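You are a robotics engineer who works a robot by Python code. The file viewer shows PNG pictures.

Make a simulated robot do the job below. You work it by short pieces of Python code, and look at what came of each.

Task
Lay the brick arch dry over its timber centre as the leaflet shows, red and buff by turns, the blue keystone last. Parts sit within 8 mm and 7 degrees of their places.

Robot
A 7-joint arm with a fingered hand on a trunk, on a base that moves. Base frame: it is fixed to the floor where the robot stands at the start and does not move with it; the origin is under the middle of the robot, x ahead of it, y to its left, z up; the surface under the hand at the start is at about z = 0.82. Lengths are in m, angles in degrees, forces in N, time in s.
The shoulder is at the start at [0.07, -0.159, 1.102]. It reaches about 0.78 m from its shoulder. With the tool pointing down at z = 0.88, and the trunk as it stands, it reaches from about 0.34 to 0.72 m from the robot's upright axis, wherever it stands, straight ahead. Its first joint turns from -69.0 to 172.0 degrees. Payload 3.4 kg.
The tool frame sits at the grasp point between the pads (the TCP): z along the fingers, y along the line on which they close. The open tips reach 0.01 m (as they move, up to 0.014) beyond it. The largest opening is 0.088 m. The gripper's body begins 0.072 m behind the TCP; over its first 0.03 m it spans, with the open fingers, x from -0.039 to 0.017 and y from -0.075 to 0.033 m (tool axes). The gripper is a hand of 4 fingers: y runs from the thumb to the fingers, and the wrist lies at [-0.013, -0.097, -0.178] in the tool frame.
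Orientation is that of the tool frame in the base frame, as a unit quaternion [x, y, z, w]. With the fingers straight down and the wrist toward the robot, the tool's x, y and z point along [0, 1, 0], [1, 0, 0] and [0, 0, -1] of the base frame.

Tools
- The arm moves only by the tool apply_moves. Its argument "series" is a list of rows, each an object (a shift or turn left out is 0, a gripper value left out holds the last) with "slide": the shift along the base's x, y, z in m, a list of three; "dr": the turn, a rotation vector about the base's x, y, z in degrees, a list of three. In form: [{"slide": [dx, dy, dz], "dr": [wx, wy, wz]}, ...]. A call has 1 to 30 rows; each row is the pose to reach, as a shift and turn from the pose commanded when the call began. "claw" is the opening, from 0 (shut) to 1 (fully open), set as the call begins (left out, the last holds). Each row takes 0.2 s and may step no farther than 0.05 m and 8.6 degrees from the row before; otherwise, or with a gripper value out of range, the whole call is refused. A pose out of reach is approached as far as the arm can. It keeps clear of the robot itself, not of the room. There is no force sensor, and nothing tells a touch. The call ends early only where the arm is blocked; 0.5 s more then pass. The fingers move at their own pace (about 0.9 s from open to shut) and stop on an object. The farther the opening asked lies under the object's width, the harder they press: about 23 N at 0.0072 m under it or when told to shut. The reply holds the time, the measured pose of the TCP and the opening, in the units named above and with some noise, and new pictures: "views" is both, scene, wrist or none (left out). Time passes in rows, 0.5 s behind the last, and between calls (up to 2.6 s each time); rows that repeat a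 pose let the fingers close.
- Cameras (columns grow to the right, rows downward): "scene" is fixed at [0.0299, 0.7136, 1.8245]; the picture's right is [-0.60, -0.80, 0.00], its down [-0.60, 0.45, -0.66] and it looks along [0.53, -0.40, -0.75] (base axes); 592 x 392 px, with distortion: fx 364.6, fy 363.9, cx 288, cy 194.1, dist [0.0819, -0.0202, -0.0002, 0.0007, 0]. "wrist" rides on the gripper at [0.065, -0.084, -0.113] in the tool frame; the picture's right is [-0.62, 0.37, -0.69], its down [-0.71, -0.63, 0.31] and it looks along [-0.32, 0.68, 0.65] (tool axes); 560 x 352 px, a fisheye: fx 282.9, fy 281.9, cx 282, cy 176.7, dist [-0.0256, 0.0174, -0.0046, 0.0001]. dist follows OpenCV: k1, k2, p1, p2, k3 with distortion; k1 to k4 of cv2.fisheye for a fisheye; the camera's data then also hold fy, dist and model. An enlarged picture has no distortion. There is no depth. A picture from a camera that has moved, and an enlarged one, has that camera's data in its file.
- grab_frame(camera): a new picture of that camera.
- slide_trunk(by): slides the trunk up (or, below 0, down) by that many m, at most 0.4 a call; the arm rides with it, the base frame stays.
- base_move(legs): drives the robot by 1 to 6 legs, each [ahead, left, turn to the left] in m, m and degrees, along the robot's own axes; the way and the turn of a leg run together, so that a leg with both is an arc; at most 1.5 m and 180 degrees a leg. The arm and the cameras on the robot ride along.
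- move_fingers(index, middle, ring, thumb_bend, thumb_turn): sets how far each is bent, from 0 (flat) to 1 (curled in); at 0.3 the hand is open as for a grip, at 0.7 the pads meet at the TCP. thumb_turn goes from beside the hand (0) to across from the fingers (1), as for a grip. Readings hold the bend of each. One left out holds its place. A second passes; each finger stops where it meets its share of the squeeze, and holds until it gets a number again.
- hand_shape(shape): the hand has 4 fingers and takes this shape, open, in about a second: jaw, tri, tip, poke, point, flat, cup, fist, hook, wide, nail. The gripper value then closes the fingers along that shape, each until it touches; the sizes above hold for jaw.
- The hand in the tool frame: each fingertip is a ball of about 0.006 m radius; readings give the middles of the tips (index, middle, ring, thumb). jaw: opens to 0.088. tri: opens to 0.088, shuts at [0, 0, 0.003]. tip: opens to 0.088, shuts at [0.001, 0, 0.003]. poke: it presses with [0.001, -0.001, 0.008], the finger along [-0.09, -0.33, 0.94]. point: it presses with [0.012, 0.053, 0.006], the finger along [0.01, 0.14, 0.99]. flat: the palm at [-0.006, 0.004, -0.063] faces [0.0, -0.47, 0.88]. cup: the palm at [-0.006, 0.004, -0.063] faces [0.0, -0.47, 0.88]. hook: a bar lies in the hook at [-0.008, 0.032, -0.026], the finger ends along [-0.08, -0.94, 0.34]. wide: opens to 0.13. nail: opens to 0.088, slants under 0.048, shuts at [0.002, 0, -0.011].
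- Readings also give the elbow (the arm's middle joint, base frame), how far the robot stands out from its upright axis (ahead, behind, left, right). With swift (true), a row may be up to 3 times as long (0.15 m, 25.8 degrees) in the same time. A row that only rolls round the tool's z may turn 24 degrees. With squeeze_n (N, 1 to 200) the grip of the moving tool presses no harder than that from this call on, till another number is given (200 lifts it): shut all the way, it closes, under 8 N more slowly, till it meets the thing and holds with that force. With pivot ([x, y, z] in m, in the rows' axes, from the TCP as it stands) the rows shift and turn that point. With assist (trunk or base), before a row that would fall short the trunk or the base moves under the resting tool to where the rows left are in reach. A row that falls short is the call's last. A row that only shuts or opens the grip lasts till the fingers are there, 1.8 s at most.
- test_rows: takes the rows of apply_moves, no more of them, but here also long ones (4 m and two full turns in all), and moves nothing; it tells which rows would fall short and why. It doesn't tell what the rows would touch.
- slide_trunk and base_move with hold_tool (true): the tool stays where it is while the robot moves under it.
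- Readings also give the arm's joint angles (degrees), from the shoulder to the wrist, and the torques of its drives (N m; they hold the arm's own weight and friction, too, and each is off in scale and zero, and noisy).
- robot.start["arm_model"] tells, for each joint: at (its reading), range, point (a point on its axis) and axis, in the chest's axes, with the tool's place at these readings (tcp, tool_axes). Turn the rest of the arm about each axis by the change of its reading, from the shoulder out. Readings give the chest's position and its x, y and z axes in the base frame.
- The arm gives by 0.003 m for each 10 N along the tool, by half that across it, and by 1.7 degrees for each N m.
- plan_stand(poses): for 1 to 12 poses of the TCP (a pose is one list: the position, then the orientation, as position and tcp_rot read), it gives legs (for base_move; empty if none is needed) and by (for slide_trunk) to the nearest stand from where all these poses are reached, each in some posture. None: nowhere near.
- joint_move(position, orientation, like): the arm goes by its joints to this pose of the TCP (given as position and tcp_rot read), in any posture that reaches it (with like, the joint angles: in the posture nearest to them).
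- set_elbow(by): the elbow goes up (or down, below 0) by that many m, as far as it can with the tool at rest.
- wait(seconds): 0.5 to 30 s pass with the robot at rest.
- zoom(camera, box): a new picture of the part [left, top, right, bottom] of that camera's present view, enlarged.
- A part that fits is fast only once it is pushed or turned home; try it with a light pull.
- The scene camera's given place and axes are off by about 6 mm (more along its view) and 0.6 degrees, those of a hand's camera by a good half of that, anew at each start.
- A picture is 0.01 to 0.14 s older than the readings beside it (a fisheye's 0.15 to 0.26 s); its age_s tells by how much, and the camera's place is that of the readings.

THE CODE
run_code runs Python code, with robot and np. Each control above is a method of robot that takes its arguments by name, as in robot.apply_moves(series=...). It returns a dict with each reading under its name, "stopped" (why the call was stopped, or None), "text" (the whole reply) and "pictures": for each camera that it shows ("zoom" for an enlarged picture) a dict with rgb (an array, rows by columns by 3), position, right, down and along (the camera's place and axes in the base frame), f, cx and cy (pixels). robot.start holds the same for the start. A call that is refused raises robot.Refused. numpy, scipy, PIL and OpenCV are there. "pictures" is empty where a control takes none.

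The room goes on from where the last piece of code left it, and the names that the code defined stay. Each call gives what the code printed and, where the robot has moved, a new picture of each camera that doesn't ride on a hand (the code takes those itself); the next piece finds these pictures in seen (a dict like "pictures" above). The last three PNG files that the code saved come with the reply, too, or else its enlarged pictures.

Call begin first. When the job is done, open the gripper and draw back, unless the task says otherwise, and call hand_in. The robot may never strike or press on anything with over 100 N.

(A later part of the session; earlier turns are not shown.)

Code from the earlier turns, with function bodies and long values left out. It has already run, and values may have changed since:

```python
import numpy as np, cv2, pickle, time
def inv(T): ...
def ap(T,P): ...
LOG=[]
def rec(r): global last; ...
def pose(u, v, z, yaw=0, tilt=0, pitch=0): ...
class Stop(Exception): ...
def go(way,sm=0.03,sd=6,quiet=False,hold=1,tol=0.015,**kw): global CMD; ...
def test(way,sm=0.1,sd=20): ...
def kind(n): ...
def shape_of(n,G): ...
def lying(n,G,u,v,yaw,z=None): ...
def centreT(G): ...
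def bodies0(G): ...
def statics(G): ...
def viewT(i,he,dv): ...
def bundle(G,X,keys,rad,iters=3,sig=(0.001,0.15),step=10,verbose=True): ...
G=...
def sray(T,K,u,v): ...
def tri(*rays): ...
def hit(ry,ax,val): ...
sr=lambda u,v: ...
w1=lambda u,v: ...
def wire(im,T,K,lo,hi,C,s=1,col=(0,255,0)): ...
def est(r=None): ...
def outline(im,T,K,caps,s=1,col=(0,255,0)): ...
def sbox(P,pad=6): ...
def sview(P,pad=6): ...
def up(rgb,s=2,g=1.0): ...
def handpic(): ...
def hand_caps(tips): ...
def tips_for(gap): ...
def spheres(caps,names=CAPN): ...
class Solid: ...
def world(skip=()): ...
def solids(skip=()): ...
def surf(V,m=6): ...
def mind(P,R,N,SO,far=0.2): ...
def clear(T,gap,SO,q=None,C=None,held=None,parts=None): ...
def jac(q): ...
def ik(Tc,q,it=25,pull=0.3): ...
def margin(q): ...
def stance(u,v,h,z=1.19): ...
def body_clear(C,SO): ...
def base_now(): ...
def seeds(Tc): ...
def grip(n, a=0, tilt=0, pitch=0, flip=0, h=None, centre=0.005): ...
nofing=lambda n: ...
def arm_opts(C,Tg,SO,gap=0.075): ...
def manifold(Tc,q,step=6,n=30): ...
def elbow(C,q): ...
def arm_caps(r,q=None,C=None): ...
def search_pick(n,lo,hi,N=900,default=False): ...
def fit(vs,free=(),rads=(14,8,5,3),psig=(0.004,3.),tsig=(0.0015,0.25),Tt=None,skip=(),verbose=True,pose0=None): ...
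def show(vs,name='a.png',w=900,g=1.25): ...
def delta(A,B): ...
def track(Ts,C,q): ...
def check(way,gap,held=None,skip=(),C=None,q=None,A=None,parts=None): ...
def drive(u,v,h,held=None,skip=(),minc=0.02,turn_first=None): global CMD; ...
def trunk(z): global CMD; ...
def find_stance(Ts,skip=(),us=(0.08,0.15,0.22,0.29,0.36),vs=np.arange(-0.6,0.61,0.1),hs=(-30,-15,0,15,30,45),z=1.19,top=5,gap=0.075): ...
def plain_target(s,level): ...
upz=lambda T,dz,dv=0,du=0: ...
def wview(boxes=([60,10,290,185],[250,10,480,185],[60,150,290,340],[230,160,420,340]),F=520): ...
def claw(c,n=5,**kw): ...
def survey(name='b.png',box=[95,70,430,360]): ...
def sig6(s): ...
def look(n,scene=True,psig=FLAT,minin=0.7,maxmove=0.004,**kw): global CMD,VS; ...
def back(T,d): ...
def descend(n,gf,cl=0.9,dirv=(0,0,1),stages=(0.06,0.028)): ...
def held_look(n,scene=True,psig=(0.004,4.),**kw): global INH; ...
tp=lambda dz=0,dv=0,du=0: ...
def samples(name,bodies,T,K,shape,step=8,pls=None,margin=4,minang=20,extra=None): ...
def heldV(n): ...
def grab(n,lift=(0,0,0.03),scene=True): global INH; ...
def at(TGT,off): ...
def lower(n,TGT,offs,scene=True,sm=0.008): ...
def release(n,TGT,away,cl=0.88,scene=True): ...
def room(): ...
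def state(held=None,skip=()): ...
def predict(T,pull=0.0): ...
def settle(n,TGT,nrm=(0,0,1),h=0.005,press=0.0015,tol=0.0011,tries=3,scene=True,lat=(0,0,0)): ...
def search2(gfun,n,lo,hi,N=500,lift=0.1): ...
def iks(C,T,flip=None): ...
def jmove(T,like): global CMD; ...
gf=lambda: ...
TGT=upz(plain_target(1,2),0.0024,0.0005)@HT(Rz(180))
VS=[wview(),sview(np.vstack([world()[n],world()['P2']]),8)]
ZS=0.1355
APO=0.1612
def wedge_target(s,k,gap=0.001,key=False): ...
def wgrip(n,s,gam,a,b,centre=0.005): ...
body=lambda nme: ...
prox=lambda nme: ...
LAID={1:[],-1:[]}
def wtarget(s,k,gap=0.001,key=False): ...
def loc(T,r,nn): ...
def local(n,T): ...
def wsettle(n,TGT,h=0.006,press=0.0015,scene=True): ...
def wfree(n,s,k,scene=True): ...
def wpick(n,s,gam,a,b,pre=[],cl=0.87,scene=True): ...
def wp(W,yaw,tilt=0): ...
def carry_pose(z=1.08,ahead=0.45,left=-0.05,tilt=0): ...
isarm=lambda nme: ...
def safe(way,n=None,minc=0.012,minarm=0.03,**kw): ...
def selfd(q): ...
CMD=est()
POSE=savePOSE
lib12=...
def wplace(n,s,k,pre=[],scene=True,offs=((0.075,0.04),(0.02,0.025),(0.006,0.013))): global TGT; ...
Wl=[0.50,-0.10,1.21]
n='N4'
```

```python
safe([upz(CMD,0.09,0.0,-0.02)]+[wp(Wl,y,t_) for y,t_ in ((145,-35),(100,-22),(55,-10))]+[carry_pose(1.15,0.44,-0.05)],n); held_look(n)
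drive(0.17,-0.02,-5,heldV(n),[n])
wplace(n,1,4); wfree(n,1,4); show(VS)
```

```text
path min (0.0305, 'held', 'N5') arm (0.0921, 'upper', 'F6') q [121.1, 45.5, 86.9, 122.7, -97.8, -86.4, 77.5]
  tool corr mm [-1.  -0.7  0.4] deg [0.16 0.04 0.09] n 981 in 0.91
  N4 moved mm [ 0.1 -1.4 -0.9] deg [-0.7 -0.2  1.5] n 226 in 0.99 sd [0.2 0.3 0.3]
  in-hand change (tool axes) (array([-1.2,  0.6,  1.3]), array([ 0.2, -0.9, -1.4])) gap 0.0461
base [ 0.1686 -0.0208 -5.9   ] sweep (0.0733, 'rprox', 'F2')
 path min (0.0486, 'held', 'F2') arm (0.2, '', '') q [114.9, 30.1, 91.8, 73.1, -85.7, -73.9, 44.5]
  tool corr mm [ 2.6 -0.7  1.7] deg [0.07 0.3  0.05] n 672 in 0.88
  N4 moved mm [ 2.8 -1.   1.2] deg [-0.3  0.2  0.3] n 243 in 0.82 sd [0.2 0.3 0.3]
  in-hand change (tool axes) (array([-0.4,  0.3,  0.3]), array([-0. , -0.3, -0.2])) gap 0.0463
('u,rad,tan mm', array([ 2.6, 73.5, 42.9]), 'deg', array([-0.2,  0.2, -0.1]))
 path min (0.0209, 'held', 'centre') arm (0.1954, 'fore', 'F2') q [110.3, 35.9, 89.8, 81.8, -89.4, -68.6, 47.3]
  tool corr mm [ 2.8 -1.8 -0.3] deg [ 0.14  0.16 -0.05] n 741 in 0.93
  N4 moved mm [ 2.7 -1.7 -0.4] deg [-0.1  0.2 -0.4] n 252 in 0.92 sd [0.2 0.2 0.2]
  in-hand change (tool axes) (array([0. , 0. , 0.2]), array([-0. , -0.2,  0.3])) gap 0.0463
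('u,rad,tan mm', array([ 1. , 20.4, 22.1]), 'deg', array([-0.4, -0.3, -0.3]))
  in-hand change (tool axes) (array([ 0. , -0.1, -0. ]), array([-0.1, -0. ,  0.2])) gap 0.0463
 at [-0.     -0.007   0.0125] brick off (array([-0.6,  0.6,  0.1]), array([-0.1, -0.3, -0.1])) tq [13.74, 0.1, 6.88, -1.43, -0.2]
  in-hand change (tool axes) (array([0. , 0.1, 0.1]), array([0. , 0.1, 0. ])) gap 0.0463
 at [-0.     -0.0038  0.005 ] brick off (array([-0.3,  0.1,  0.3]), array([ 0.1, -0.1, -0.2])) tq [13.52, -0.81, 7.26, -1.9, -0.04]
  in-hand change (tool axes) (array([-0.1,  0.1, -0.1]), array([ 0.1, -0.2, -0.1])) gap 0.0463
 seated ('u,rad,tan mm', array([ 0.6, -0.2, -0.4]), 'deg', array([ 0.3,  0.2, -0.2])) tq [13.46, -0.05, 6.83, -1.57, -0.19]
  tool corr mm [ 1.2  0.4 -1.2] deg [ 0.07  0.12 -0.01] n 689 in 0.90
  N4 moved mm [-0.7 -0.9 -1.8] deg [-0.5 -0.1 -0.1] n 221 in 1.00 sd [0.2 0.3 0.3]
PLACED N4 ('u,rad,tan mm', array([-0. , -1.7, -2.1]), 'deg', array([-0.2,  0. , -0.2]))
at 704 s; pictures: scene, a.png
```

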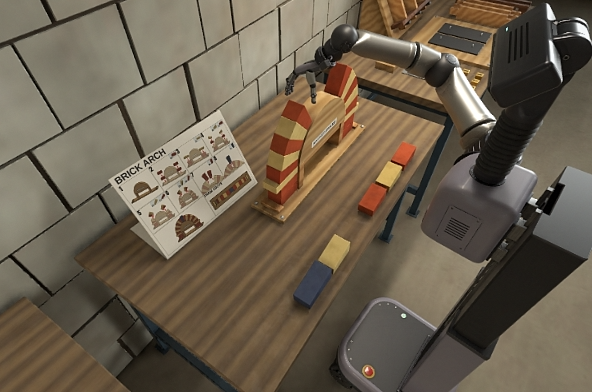

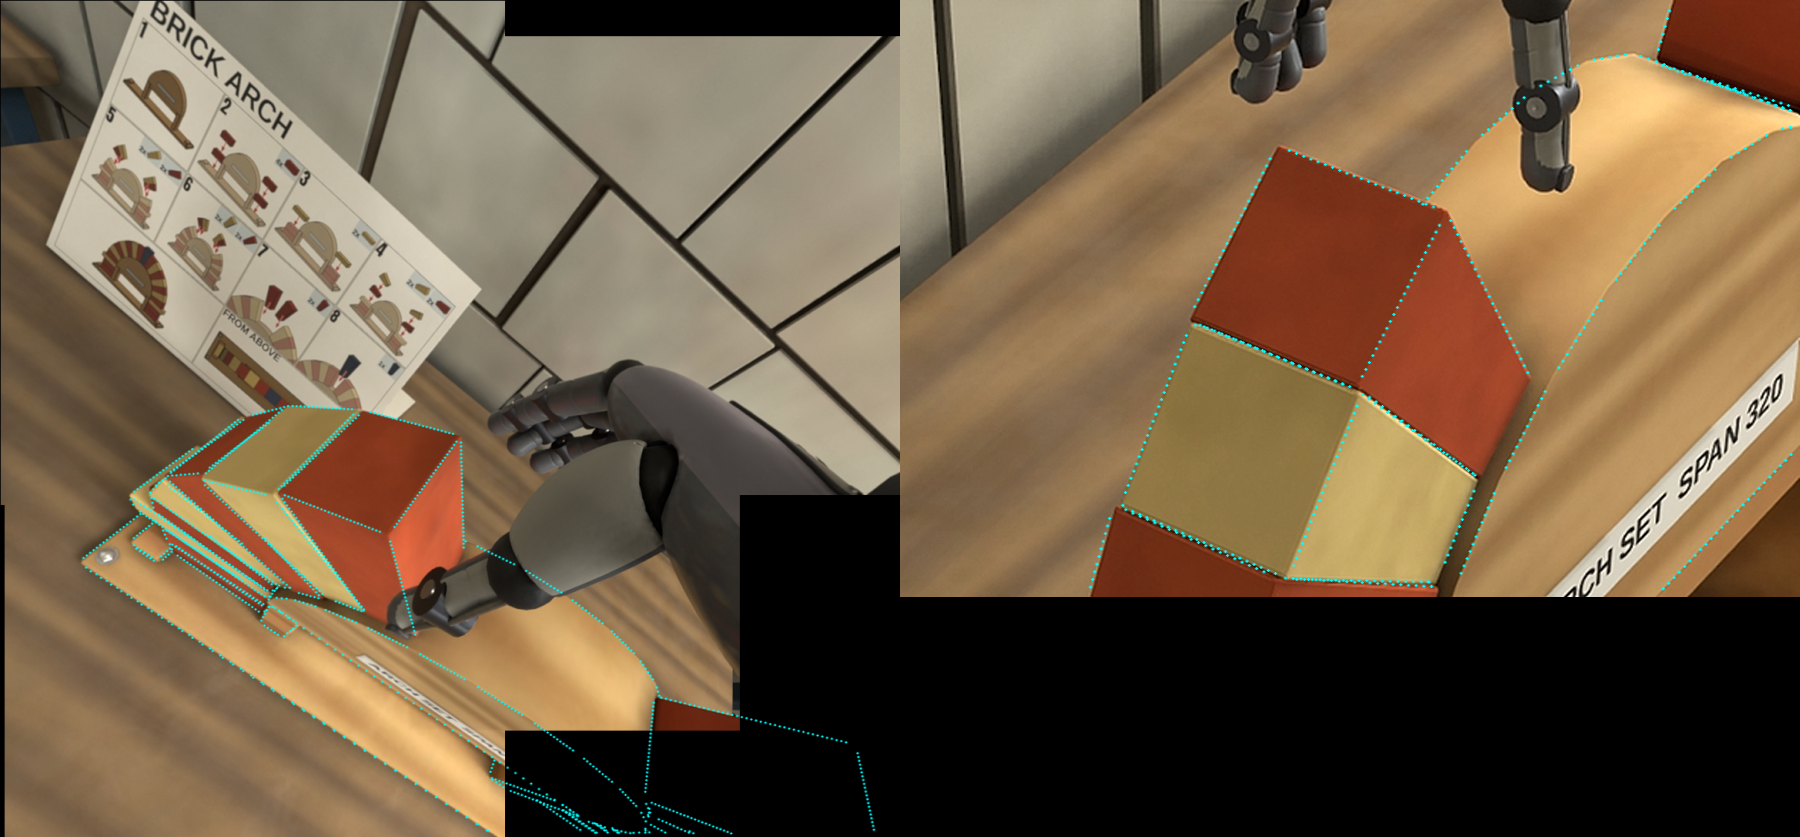

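```python
import inspect
import glob
s=open('lib5.py').read()+open('lib6.py').read()
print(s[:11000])
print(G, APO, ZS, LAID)
print(state())
```

```text
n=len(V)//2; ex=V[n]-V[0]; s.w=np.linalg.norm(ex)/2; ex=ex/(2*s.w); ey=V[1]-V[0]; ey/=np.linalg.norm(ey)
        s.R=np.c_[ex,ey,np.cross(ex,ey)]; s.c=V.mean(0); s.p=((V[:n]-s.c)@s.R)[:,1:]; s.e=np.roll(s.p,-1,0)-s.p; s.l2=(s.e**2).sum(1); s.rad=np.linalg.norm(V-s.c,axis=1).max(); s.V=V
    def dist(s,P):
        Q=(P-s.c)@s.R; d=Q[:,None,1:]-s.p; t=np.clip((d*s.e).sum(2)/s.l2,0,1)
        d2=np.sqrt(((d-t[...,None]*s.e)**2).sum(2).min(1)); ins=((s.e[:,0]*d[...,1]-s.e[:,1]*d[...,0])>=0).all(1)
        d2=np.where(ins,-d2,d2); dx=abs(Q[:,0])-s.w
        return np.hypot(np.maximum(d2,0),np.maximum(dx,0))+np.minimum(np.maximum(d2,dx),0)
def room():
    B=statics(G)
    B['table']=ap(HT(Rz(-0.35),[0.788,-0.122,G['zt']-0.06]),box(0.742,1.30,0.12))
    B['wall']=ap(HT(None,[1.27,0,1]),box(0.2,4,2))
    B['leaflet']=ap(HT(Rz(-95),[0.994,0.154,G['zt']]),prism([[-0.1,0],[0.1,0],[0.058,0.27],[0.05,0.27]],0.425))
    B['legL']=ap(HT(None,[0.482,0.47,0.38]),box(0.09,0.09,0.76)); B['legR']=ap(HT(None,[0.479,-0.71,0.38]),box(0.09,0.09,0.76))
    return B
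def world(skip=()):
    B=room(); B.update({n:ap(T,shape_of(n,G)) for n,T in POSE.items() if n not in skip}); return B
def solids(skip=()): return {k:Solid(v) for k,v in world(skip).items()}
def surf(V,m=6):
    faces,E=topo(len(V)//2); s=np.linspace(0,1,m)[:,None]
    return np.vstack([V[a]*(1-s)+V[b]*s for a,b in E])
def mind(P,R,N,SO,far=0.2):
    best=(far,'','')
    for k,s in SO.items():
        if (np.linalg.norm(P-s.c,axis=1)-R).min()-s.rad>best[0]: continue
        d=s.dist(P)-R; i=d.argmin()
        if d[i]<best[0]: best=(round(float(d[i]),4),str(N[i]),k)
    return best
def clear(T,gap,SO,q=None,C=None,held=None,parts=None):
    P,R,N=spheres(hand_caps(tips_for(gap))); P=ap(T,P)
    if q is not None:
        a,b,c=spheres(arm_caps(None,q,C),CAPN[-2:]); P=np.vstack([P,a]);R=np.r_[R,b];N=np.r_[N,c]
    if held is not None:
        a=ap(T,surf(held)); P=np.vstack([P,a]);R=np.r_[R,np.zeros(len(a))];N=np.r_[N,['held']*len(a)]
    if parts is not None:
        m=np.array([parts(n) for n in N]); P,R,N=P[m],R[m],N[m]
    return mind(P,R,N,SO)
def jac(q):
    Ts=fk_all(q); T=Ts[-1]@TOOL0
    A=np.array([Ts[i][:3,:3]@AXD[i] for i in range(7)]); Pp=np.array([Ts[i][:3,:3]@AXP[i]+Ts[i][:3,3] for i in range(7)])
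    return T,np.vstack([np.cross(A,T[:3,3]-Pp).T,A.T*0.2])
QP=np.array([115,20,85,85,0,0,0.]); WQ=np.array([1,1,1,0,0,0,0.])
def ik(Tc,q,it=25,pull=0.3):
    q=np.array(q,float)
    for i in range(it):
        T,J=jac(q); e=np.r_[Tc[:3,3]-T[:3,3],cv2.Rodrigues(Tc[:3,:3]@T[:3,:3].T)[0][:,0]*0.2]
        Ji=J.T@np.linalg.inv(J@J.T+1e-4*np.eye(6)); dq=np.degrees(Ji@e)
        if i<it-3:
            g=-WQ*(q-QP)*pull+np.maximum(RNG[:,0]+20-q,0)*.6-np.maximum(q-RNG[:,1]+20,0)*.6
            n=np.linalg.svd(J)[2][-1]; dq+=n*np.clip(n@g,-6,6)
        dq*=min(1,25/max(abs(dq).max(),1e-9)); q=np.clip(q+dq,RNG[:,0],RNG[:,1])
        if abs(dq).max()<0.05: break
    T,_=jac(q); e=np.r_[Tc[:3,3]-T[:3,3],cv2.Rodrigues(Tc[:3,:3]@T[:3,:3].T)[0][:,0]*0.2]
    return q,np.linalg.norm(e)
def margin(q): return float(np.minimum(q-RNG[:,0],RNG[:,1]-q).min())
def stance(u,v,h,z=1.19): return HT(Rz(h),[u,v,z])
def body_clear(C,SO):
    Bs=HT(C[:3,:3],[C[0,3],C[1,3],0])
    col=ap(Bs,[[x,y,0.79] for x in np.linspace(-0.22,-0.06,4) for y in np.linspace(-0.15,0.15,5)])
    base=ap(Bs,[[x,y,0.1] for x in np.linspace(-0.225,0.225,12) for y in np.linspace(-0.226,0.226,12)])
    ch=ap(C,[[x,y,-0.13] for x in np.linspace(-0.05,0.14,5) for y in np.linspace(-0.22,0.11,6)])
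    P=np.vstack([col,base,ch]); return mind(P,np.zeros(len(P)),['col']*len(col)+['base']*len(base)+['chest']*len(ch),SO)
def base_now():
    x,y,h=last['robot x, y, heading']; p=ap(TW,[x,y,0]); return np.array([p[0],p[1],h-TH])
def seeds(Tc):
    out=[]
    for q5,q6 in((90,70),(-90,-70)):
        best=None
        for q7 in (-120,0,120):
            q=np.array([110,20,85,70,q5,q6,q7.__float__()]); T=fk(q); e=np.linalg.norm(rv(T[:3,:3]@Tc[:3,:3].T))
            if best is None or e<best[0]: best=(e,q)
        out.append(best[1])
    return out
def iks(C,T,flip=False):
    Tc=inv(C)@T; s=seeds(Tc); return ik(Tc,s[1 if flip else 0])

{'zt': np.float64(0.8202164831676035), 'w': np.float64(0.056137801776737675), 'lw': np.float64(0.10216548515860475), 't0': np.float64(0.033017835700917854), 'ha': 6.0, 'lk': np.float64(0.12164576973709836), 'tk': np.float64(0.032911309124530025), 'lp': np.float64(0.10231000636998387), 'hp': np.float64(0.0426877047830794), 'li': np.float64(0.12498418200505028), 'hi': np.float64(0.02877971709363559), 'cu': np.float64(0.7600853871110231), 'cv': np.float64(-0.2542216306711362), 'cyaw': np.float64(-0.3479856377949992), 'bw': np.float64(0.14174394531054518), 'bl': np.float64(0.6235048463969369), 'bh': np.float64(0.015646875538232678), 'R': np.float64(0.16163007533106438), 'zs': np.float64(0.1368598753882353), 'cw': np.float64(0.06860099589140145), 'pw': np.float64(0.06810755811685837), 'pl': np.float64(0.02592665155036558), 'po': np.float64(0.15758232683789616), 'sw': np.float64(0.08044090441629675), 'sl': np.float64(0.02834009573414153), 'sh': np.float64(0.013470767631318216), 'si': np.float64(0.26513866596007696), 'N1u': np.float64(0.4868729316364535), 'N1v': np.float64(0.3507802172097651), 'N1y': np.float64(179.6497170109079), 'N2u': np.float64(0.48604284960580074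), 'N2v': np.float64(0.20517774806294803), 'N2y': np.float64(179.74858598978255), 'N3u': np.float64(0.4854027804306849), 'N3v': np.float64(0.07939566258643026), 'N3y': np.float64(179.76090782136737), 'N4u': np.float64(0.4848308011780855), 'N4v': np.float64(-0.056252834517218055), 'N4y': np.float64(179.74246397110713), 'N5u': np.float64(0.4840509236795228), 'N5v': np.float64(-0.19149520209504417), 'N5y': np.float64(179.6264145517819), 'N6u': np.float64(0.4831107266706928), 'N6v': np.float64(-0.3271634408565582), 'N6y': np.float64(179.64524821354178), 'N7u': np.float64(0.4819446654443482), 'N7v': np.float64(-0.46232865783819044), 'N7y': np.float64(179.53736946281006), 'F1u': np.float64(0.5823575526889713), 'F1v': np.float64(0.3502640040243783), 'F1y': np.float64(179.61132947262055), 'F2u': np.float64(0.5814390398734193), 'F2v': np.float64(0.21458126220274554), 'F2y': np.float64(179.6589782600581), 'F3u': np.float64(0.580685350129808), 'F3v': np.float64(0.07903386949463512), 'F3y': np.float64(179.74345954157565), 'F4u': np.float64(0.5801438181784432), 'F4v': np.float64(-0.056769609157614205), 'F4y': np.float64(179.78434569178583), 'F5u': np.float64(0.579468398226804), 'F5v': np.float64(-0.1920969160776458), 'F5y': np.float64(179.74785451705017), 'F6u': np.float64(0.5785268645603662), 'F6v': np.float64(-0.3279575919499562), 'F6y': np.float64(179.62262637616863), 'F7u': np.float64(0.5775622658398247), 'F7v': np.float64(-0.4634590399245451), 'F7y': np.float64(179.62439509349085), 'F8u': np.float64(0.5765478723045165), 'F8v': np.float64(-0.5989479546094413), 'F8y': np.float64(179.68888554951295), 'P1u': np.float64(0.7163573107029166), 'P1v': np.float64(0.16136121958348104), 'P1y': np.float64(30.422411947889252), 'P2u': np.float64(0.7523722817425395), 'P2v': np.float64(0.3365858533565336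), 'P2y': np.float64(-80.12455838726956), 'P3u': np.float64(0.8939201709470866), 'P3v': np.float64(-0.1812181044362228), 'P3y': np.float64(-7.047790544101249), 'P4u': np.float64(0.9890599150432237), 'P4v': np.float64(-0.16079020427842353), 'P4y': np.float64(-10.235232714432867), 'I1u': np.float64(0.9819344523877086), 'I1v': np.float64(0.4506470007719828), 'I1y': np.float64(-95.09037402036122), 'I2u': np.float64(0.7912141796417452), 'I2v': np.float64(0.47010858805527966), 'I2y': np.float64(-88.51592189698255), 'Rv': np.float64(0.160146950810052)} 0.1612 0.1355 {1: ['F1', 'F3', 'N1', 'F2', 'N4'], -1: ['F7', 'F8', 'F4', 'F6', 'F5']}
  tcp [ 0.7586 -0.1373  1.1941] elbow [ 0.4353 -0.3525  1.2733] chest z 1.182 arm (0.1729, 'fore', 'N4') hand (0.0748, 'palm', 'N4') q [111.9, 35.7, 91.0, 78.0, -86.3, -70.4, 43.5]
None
at 704 s; pictures: none, as the robot has not moved
```

```python
safe([upz(CMD,0.03,0.01),upz(CMD,0.03,0.02,-0.14),carry_pose(1.15,0.43,-0.02)])
state()
n='N3'; gam=40
Tg=wgrip(n,1,gam,0.013,0.006)
Wl=[0.50,0.0,1.21]
print(Tg.round(3))
print(find_stance([upz(Tg,0.12),Tg]+[wp(Wl,y,t) for y,t in ((55,0),(100,-20),(145,-gam))],skip=[n],us=(0.12,0.17,0.22),vs=np.arange(-0.4,-0.1,0.06),hs=(15,30,45)))
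```

```text
path min (0.0218, 'itip', 'N4') arm (0.1822, 'fore', 'N4') q [122.7, 39.0, 86.8, 122.4, -96.1, -87.1, 83.4]
  tcp [ 0.5915 -0.0823  1.1486] elbow [ 0.4053 -0.3632  1.3053] chest z 1.18 arm (0.2, '', '') hand (0.1212, 'palm', 'N4') q [122.7, 39.0, 86.8, 122.4, -96.1, -87.1, 83.4]
[[-0.003 -1.     0.003  0.485]
 [-0.766  0.004  0.643  0.063]
 [-0.643  0.    -0.766  0.846]
 [ 0.     0.     0.     1.   ]]
[(34.2, (0.22, -0.34, 45), [[95, 32, 70, 97, -41, -32, -116], [81, 26, 65, 86, -34, -27, -135], [105, 20, 76, 97, -113, -67, 75], [105, 20, 76, 97, -112, -53, 27], [105, 20, 76, 97, -101, -31, -25]]), (33.7, (0.22, -0.28, 30), [[94, 22, 71, 99, -40, -35, -119], [80, 17, 65, 87, -37, -30, -136], [106, 11, 78, 101, -112, -64, 74], [106, 11, 78, 101, -111, -51, 26], [106, 11, 78, 101, -97, -29, -28]]), (31.7, (0.22, -0.4, 45), [[92, 20, 72, 81, -37, -37, -119], [78, 14, 69, 67, -31, -34, -137], [102, 9, 77, 79, -110, -64, 68], [102, 9, 77, 79, -107, -51, 19], [102, 9, 78, 79, -89, -31, -38]]), (28.3, (0.17, -0.4, 45), [[91, 21, 73, 72, -32, -45, -128], [77, 15, 70, 57, -27, -43, -144], [101, 12, 77, 73, -108, -61, 60], [101, 12, 77, 73, -102, -49, 9], [101, 12, 77, 73, -77, -31, -54]]), (28.2, (0.17, -0.28, 30), [[94, 23, 71, 90, -34, -42, -128], [80, 18, 66, 78, -31, -39, -144], [105, 14, 77, 95, -110, -60, 65], [105, 14, 77, 95, -106, -47, 15], [105, 14, 77, 95, -83, -28, -46]])]
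at 709 s; pictures: scene
```

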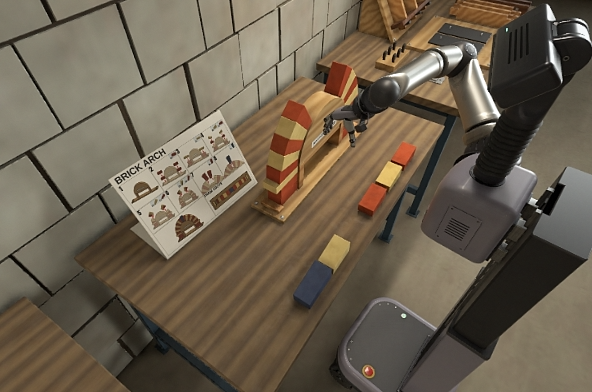

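```python
safe([carry_pose(1.15,0.40,-0.04)])
drive(0.20,-0.28,30)
state()
wpick('N3',1,40,0.013,0.006,pre=[wp(Wl,y,t) for y,t in ((55,0),(100,-20),(145,-40))])
show(VS)
```

```text
path min (0.0985, 'iprox', 'N4') arm (0.2, '', '') q [125.1, 44.5, 87.5, 129.7, -93.7, -88.2, 85.1]
base [ 0.1949 -0.2755 29.9   ] sweep (0.1093, 'rprox', 'N4')
  tcp [ 0.5565 -0.1113  1.1491] elbow [ 0.5774 -0.444   1.3052] chest z 1.18 arm (0.1533, 'upper', 'F5') hand (0.1425, 'palm', 'N4') q [125.2, 44.6, 87.5, 129.7, -93.5, -88.3, 85.0]
 path min (0.0433, 'itip', 'N3') arm (0.0711, 'upper', 'centre') q [74.3, 24.9, 88.9, 93.5, -61.1, -47.6, -114.4]
 descent [((0.0144, 'itip', 'table'), 41, np.float64(0.0))]
  tool corr mm [-1.5 -2.9 -1.1] deg [-0.03  0.05  0.04] n 49 in 0.94
  N3 moved mm [0.  0.1 0. ] deg [ 0.   0.  -0.2] n 291 in 1.00 sd [0.1 0.3 0.1]
 stage 0.07 off (array([-2.3, -1. , -0.2]), array([0.1, 0.2, 0.4]))
  tool corr mm [-0.7 -2.5  0.5] deg [-0.06  0.04  0.  ] n 32 in 0.84
  N3 moved mm [-0. -0. -0.] deg [ 0.   0.  -0.1] n 256 in 1.00 sd [0.1 0.3 0.1]
 stage 0.036 off (array([-0.3,  0.6,  0.7]), array([-0.3, -0.1, -0. ]))
  tool corr mm [-0.7 -2.2  0.6] deg [0.01 0.07 0.08] n 30 in 0.97
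  N3 moved mm [0.  0.3 0. ] deg [ 0.  -0.  -0.1] n 208 in 0.89 sd [0.1 0.4 0.1]
 at grip, off (array([-0.8,  0.5,  1.6]), array([ 0.4, -0.1, -0. ]))
Traceback (most recent call last):
  File "code91", line 4, in <module>
    wpick('N3',1,40,0.013,0.006,pre=[wp(Wl,y,t) for y,t in ((55,0),(100,-20),(145,-40))])
    ~~~~~^^^^^^^^^^^^^^^^^^^^^^^^^^^^^^^^^^^^^^^^^^^^^^^^^^^^^^^^^^^^^^^^^^^^^^^^^^^^^^^^
Stop: gap 0.0606
at 729 s; pictures: scene, 1619_zoom.png, 1620_zoom.png, 1621_zoom.png
```

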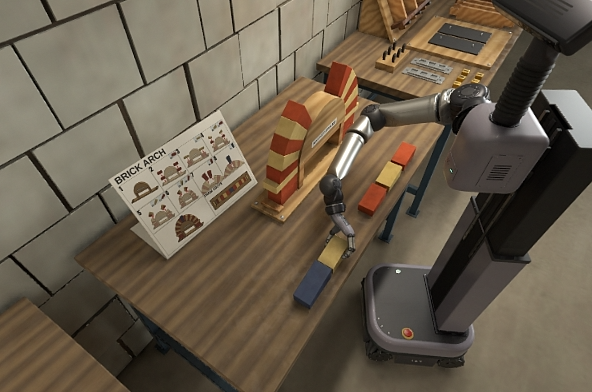

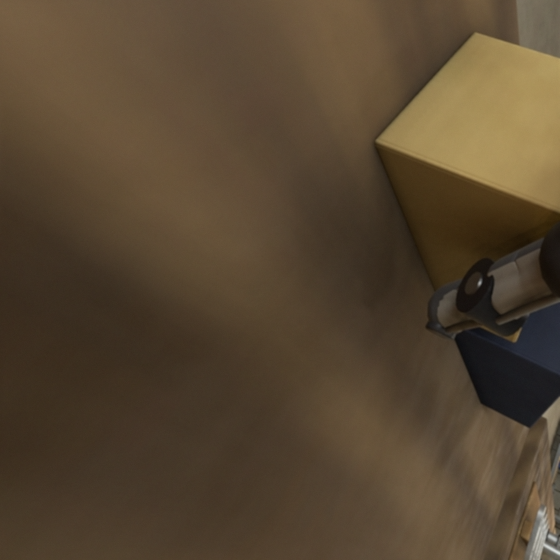

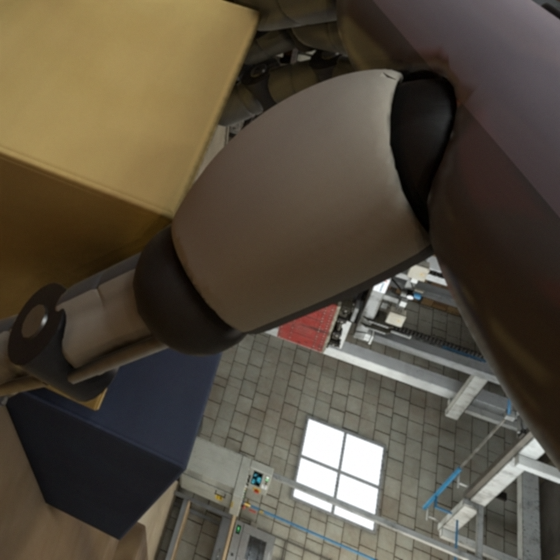

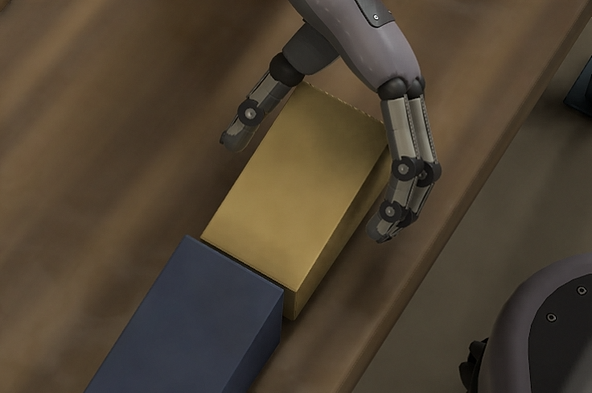

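```python
print(last['text'])
VS=[wview(),sview(world()['N3'],25)]
Tc,Pc,info=fit(VS,['N3'],psig=(0.003,2.))
print(delta(Tc,wgrip('N3',1,40,0.013,0.006)))
print((inv(Tc)@Pc['N3']).round(4))
show(VS)
```

```text
time: 728.7
position: [0.4405, 0.2174, 0.8473]
tcp_rot: [0.761, -0.55, -0.278, -0.204]
finger_gap: 0.0606
shape: jaw
bend: [0.46, 0.49, 0.48, 0.42, 1.0]
fingertips: [[0.0045, 0.031, 0.005], [-0.0108, 0.0297, 0.0028], [-0.0231, 0.0295, 0.0001], [-0.0003, -0.0328, 0.004]]
joint angles: [66.1, 21.9, 86.8, 85.5, -62.7, -44.7, -123.3]
joint torques: [10.67, 0.97, 4.39, 0.2, 0.06, 0.23, -0.01]
elbow: [0.6567, -0.1199, 1.0707]
joints allow a turn about the tool's z of: [220.0, -200.0]
trunk travel left (down, up): [-0.803, 0.037]
robot x, y, heading: [0.2731, -0.1986, 48.6]
stands out: [0.509, 0.249, 0.258, 0.3]
chest position: [0.2719, -0.1997, 1.181]
chest axes: [[0.6637, 0.748, -0.0001], [-0.748, 0.6637, 0.0003], [0.0003, -0.0001, 1.0]]
  tool corr mm [-0.3 -1.3 -1.3] deg [-0.01  0.01  0.01] n 52 in 1.00
  N3 moved mm [1.1 0.2 0.6] deg [ 0.1  0.7 -0.1] n 173 in 0.92 sd [0.3 0.5 0.5]
(array([-0.5,  0.3,  0.5]), array([ 0.3, -0.4,  0.1]))
[[-0.0146  0.6927 -0.7211 -0.0097]
 [ 0.9998  0.0012 -0.0191 -0.0015]
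 [-0.0123 -0.7213 -0.6926  0.0135]
 [ 0.      0.      0.      1.    ]]
at 729 s; pictures: a.png
```

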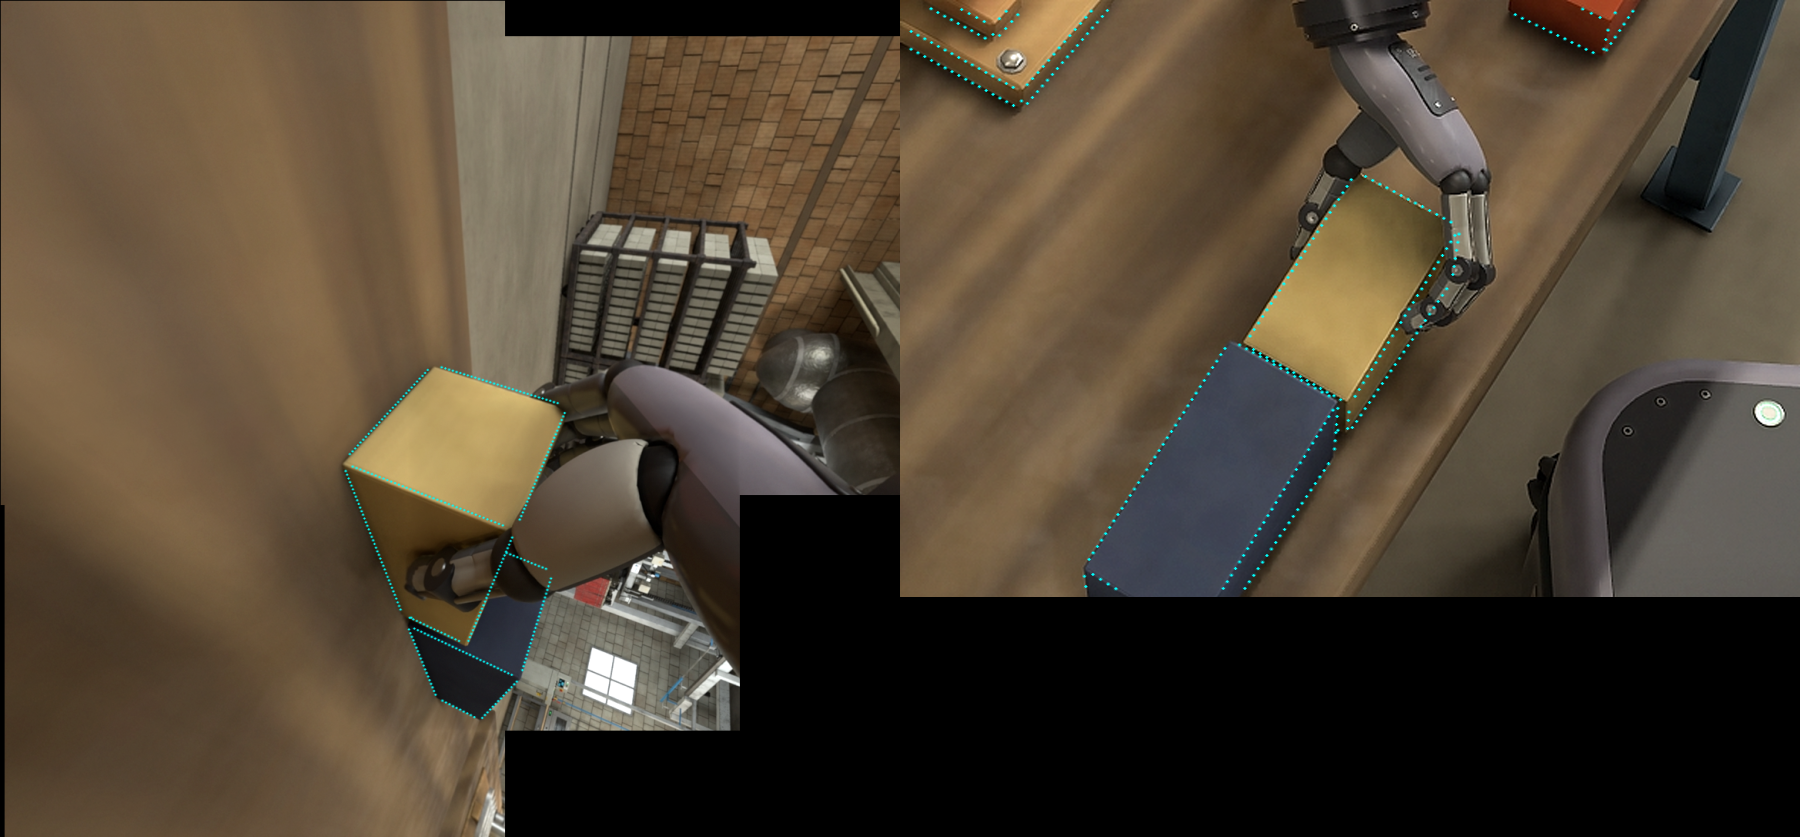

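```python
prev=None
for r in LOG[-330:]:
    g=r['finger_gap']
    key=round(g,3)
    if prev is None or abs(g-prev)>0.002:
        print(r['time'],g,r['bend'],[t[1] for t in r['fingertips']])
    prev=g
import re
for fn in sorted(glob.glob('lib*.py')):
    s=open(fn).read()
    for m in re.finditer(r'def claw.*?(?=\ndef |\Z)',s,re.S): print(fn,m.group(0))
```

```text
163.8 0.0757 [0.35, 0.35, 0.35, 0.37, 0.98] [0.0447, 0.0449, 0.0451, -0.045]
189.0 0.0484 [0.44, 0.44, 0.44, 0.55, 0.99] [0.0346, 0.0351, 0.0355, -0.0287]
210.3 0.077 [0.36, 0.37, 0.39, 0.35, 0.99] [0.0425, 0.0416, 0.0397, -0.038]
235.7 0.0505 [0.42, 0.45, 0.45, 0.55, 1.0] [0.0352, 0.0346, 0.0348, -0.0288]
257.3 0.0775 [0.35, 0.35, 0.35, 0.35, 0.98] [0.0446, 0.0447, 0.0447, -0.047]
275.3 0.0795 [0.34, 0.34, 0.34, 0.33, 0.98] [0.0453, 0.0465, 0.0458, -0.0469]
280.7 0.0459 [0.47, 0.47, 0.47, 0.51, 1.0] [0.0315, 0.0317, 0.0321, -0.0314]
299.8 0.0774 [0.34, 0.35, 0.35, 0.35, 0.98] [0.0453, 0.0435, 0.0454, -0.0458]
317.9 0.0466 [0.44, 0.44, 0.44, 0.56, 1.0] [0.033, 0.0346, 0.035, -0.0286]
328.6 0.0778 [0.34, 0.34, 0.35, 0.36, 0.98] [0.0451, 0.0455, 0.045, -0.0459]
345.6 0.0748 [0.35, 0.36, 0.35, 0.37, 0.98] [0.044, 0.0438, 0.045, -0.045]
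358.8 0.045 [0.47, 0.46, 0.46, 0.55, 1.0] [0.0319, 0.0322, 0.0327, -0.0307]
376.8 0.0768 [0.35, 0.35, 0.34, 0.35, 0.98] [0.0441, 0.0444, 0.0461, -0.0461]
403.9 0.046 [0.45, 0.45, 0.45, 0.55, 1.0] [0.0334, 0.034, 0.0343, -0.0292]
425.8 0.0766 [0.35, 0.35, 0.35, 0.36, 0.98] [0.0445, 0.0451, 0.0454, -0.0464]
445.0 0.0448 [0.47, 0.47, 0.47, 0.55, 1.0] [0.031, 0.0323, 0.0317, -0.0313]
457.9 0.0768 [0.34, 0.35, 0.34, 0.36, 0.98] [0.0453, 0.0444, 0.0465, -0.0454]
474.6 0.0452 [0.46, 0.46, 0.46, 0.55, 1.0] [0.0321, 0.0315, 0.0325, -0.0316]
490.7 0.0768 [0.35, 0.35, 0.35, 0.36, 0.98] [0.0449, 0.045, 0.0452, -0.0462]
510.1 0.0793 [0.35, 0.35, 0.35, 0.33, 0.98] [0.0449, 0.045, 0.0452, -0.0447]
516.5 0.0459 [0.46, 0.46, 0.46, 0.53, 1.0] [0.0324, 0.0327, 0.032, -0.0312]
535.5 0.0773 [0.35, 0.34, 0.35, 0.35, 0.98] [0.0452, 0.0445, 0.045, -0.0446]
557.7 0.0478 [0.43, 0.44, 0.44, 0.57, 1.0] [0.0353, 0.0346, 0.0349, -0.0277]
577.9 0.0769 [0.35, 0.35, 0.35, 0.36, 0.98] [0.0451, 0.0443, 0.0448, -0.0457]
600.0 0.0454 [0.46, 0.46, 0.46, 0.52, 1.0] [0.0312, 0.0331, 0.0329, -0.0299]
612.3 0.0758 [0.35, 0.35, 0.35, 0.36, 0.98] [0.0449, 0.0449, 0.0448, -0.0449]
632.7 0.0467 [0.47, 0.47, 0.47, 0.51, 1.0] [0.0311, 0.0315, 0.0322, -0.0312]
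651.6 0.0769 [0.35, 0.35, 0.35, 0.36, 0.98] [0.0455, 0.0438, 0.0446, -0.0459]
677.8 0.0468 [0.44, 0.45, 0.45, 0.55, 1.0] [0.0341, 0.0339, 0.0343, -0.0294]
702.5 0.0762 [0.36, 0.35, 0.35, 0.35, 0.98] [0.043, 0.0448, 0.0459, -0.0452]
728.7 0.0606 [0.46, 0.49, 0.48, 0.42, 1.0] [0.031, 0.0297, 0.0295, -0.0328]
at 729 s; pictures: none, as the robot has not moved
```

```python
POSE['N3']=POSE['N3'].copy(); POSE['N3'][:2,3]=Pc['N3'][:2,3]
claw(0.87,5)
Tc=look('N3')
gf=lambda: wgrip('N3',1,40,0.015,0.010)
go(gf(),sm=0.005,quiet=True,tol=0.006)
Tc=look('N3'); print(delta(Tc,gf()))
INH=inv(CMD)@POSE['N3']; claw(0,6)
print(last['finger_gap'],last['bend'],[t[1] for t in last['fingertips']])
```

```text
tool corr mm [-1.1 -2.  -1.5] deg [ 0.   -0.01  0.08] n 32 in 0.97
  N3 moved mm [ 0.4 -0.5  0. ] deg [0.  0.  0.2] n 182 in 0.94 sd [0.2 0.3 0.1]
  tool corr mm [-0.6 -2.1 -1.6] deg [-0.07  0.   -0.03] n 41 in 1.00
  N3 moved mm [ 1.6 -0.1  0. ] deg [0.  0.  1.5] n 195 in 0.94 sd [0.2 0.3 0.1]
(array([-0.6,  1.4, -1.2]), array([-0.2,  0.3, -1.6]))
0.0633 [0.45, 0.46, 0.45, 0.41, 1.0] [0.0322, 0.0328, 0.0343, -0.0312]
at 734 s; pictures: scene, 1638_zoom.png, 1639_zoom.png, 1640_zoom.png
```

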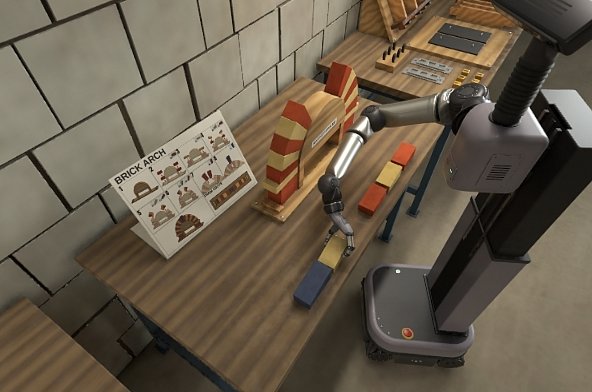

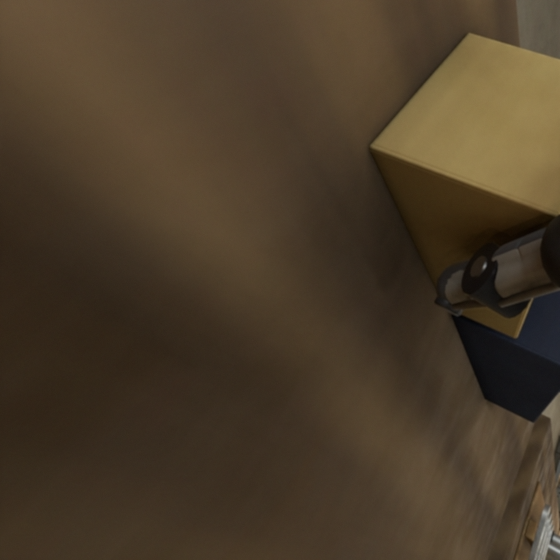

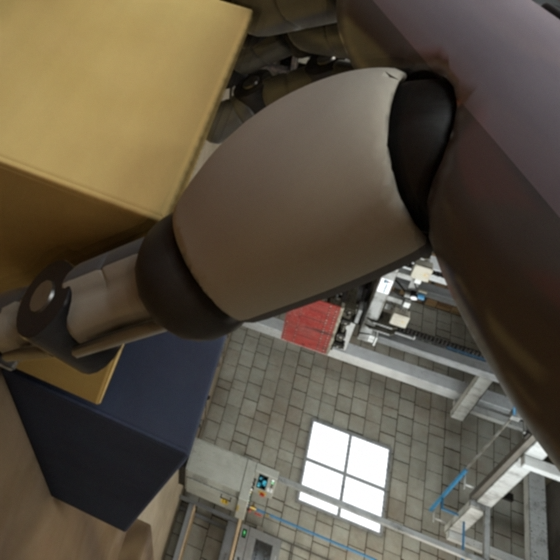

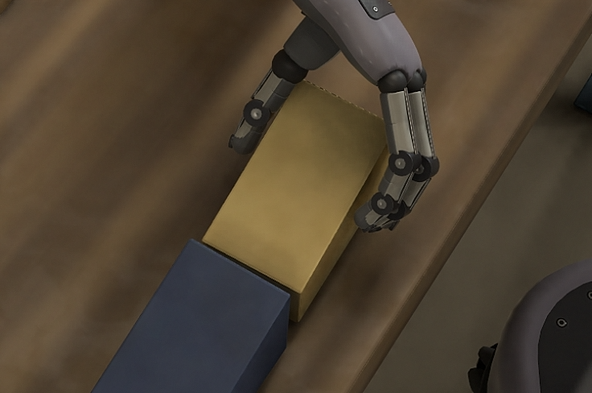

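```python
for r in LOG[-12:]:
    print(r['time'],r['finger_gap'],r['bend'],[t[1] for t in r['fingertips']],[t[2] for t in r['fingertips']],r['joint torques'],r['stopped'])
print(last['text'])
import dis
dis.dis(claw)
```

```text
718.3 0.0768 [0.35, 0.35, 0.35, 0.35, 0.98] [0.0442, 0.0448, 0.0459, -0.0452] [0.0032, 0.0035, 0.0002, 0.0022] [11.31, 1.78, 5.35, -1.48, -0.1, 0.31, -0.08] None
720.7 0.0768 [0.35, 0.35, 0.35, 0.35, 0.98] [0.0442, 0.0448, 0.0459, -0.0452] [0.0032, 0.0035, 0.0002, 0.0022] [10.12, 0.75, 5.48, -1.91, 0.11, 0.61, -0.11] None
722.6 0.0768 [0.35, 0.35, 0.35, 0.35, 0.98] [0.0442, 0.0448, 0.0459, -0.0452] [0.0032, 0.0035, 0.0002, 0.0022] [10.31, -0.01, 5.79, 0.44, 0.5, 0.28, -0.07] None
723.6 0.0768 [0.35, 0.35, 0.35, 0.35, 0.98] [0.0442, 0.0448, 0.0459, -0.0452] [0.0032, 0.0035, 0.0002, 0.0022] [10.18, -0.42, 4.89, 0.83, 0.38, 0.35, -0.09] None
724.2 0.0768 [0.35, 0.35, 0.35, 0.35, 0.98] [0.0442, 0.0448, 0.0459, -0.0452] [0.0032, 0.0035, 0.0002, 0.0022] [10.54, -0.61, 5.38, 0.98, 0.45, 0.27, -0.08] None
725.1 0.0768 [0.35, 0.35, 0.35, 0.35, 0.98] [0.0442, 0.0448, 0.0459, -0.0452] [0.0032, 0.0035, 0.0002, 0.0022] [10.49, -0.45, 4.93, 1.06, 0.4, 0.34, -0.1] None
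726.1 0.0768 [0.35, 0.35, 0.35, 0.35, 0.98] [0.0442, 0.0448, 0.0459, -0.0452] [0.0032, 0.0035, 0.0002, 0.0022] [10.3, -0.74, 4.91, 1.34, 0.52, 0.27, -0.11] None
726.9 0.0768 [0.35, 0.35, 0.35, 0.35, 0.98] [0.0442, 0.0448, 0.0459, -0.0452] [0.0032, 0.0035, 0.0002, 0.0022] [9.97, -0.29, 4.33, 0.75, 0.11, 0.31, -0.07] None
728.7 0.0606 [0.46, 0.49, 0.48, 0.42, 1.0] [0.031, 0.0297, 0.0295, -0.0328] [0.005, 0.0028, 0.0001, 0.004] [10.67, 0.97, 4.39, 0.2, 0.06, 0.23, -0.01] None
731.0 0.0769 [0.33, 0.38, 0.4, 0.35, 0.98] [0.0451, 0.041, 0.0392, -0.0457] [0.0033, 0.0032, 0.0003, 0.0022] [10.08, 0.59, 4.84, 0.24, 0.21, 0.3, -0.09] None
732.7 0.0738 [0.36, 0.4, 0.42, 0.36, 0.98] [0.0418, 0.039, 0.0382, -0.0391] [0.0048, 0.0027, 0.0002, 0.0035] [10.04, -0.61, 4.73, 1.23, 0.33, 0.01, -0.04] None
734.3 0.0633 [0.45, 0.46, 0.45, 0.41, 1.0] [0.0322, 0.0328, 0.0343, -0.0312] [0.0045, 0.0033, -0.0002, 0.0048] [9.92, -1.26, 4.19, 2.19, 0.63, -0.13, -0.01] None
time: 734.3
position: [0.4424, 0.2174, 0.8495]
tcp_rot: [0.762, -0.551, -0.277, -0.198]
finger_gap: 0.0633
shape: jaw
bend: [0.45, 0.46, 0.45, 0.41, 1.0]
fingertips: [[0.0051, 0.0322, 0.0045], [-0.0093, 0.0328, 0.0033], [-0.0226, 0.0343, -0.0002], [0.0, -0.0312, 0.0048]]
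joint angles: [65.2, 21.9, 88.8, 84.6, -63.1, -46.9, -123.1]
joint torques: [9.92, -1.26, 4.19, 2.19, 0.63, -0.13, -0.01]
elbow: [0.6616, -0.1196, 1.0667]
joints allow a turn about the tool's z of: [220.0, -200.0]
trunk travel left (down, up): [-0.803, 0.037]
robot x, y, heading: [0.2731, -0.1986, 48.6]
stands out: [0.515, 0.249, 0.258, 0.3]
chest position: [0.2735, -0.1984, 1.181]
chest axes: [[0.6637, 0.748, -0.0011], [-0.748, 0.6637, 0.0008], [0.0013, 0.0003, 1.0]]
  5           RESUME                   0
              LOAD_GLOBAL              1 (go + NULL)
              LOAD_GLOBAL              2 (CMD)
              BUILD_LIST               1
              BUILD_TUPLE              1
              LOAD_FAST                1 (n)
              LOAD_CONST               1 (1)
              BINARY_OP               10 (-)
              LOAD_GLOBAL              5 (float + NULL)
              LOAD_FAST                0 (c)
              CALL                     1
              LOAD_CONST               2 (True)
              LOAD_CONST               3 (('hold', 'claw', 'quiet'))
              BUILD_CONST_KEY_MAP      3
              LOAD_FAST                2 (kw)
              DICT_MERGE               1
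              CALL_FUNCTION_EX         1
              RETURN_VALUE
at 734 s; pictures: none, as the robot has not moved
```

```python
def fing(): print(last['time'],last['finger_gap'],last['bend'],[t[1] for t in last['fingertips']],[t[2] for t in last['fingertips']],last['joint torques'])
claw(1.0,6); fing()
VS=[wview(),sview(world()['N3'],25)]
Tc,Pc,info=fit(VS,['N3'],psig=(0.003,2.)); show(VS)
print(delta(Tc,wgrip('N3',1,40,0.015,0.010)))
P,R,N=spheres(hand_caps(tips_for(0.088)))
s_=Solid(ap(Pc['N3'],shape_of('N3',G))); d=s_.dist(ap(Tc,P))-R
for nm in sorted(set(N)): print(nm,round(d[N==nm].min(),4),end='; ')
```

```text
740.5 0.0791 [0.32, 0.3, 0.3, 0.35, 0.97] [0.0492, 0.0504, 0.0497, -0.0505] [0.0018, 0.0033, -0.0001, 0.0017] [10.82, -0.5, 5.01, 1.63, 0.45, 0.19, -0.07]
  tool corr mm [-1.2 -1.5 -1.7] deg [-0.04  0.03  0.01] n 30 in 0.97
  N3 moved mm [-0.5  0.2  0.3] deg [-0.1 -0.1  0.8] n 193 in 0.88 sd [0.2 0.5 0.6]
(array([-1.3,  2. , -1.6]), array([-0.1,  0.4, -1.6]))
cam 0.101; flange 0.0554; idist 0.0171; iprox 0.0045; itip 0.0168; mdist 0.0166; mprox 0.013; mtip 0.0163; palm 0.0184; rdist 0.0164; rprox 0.0217; rtip 0.0158; tdist 0.0045; tprox -0.0003; ttip 0.0147; wrist 0.1146;
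at 742 s; pictures: scene, a.png
```

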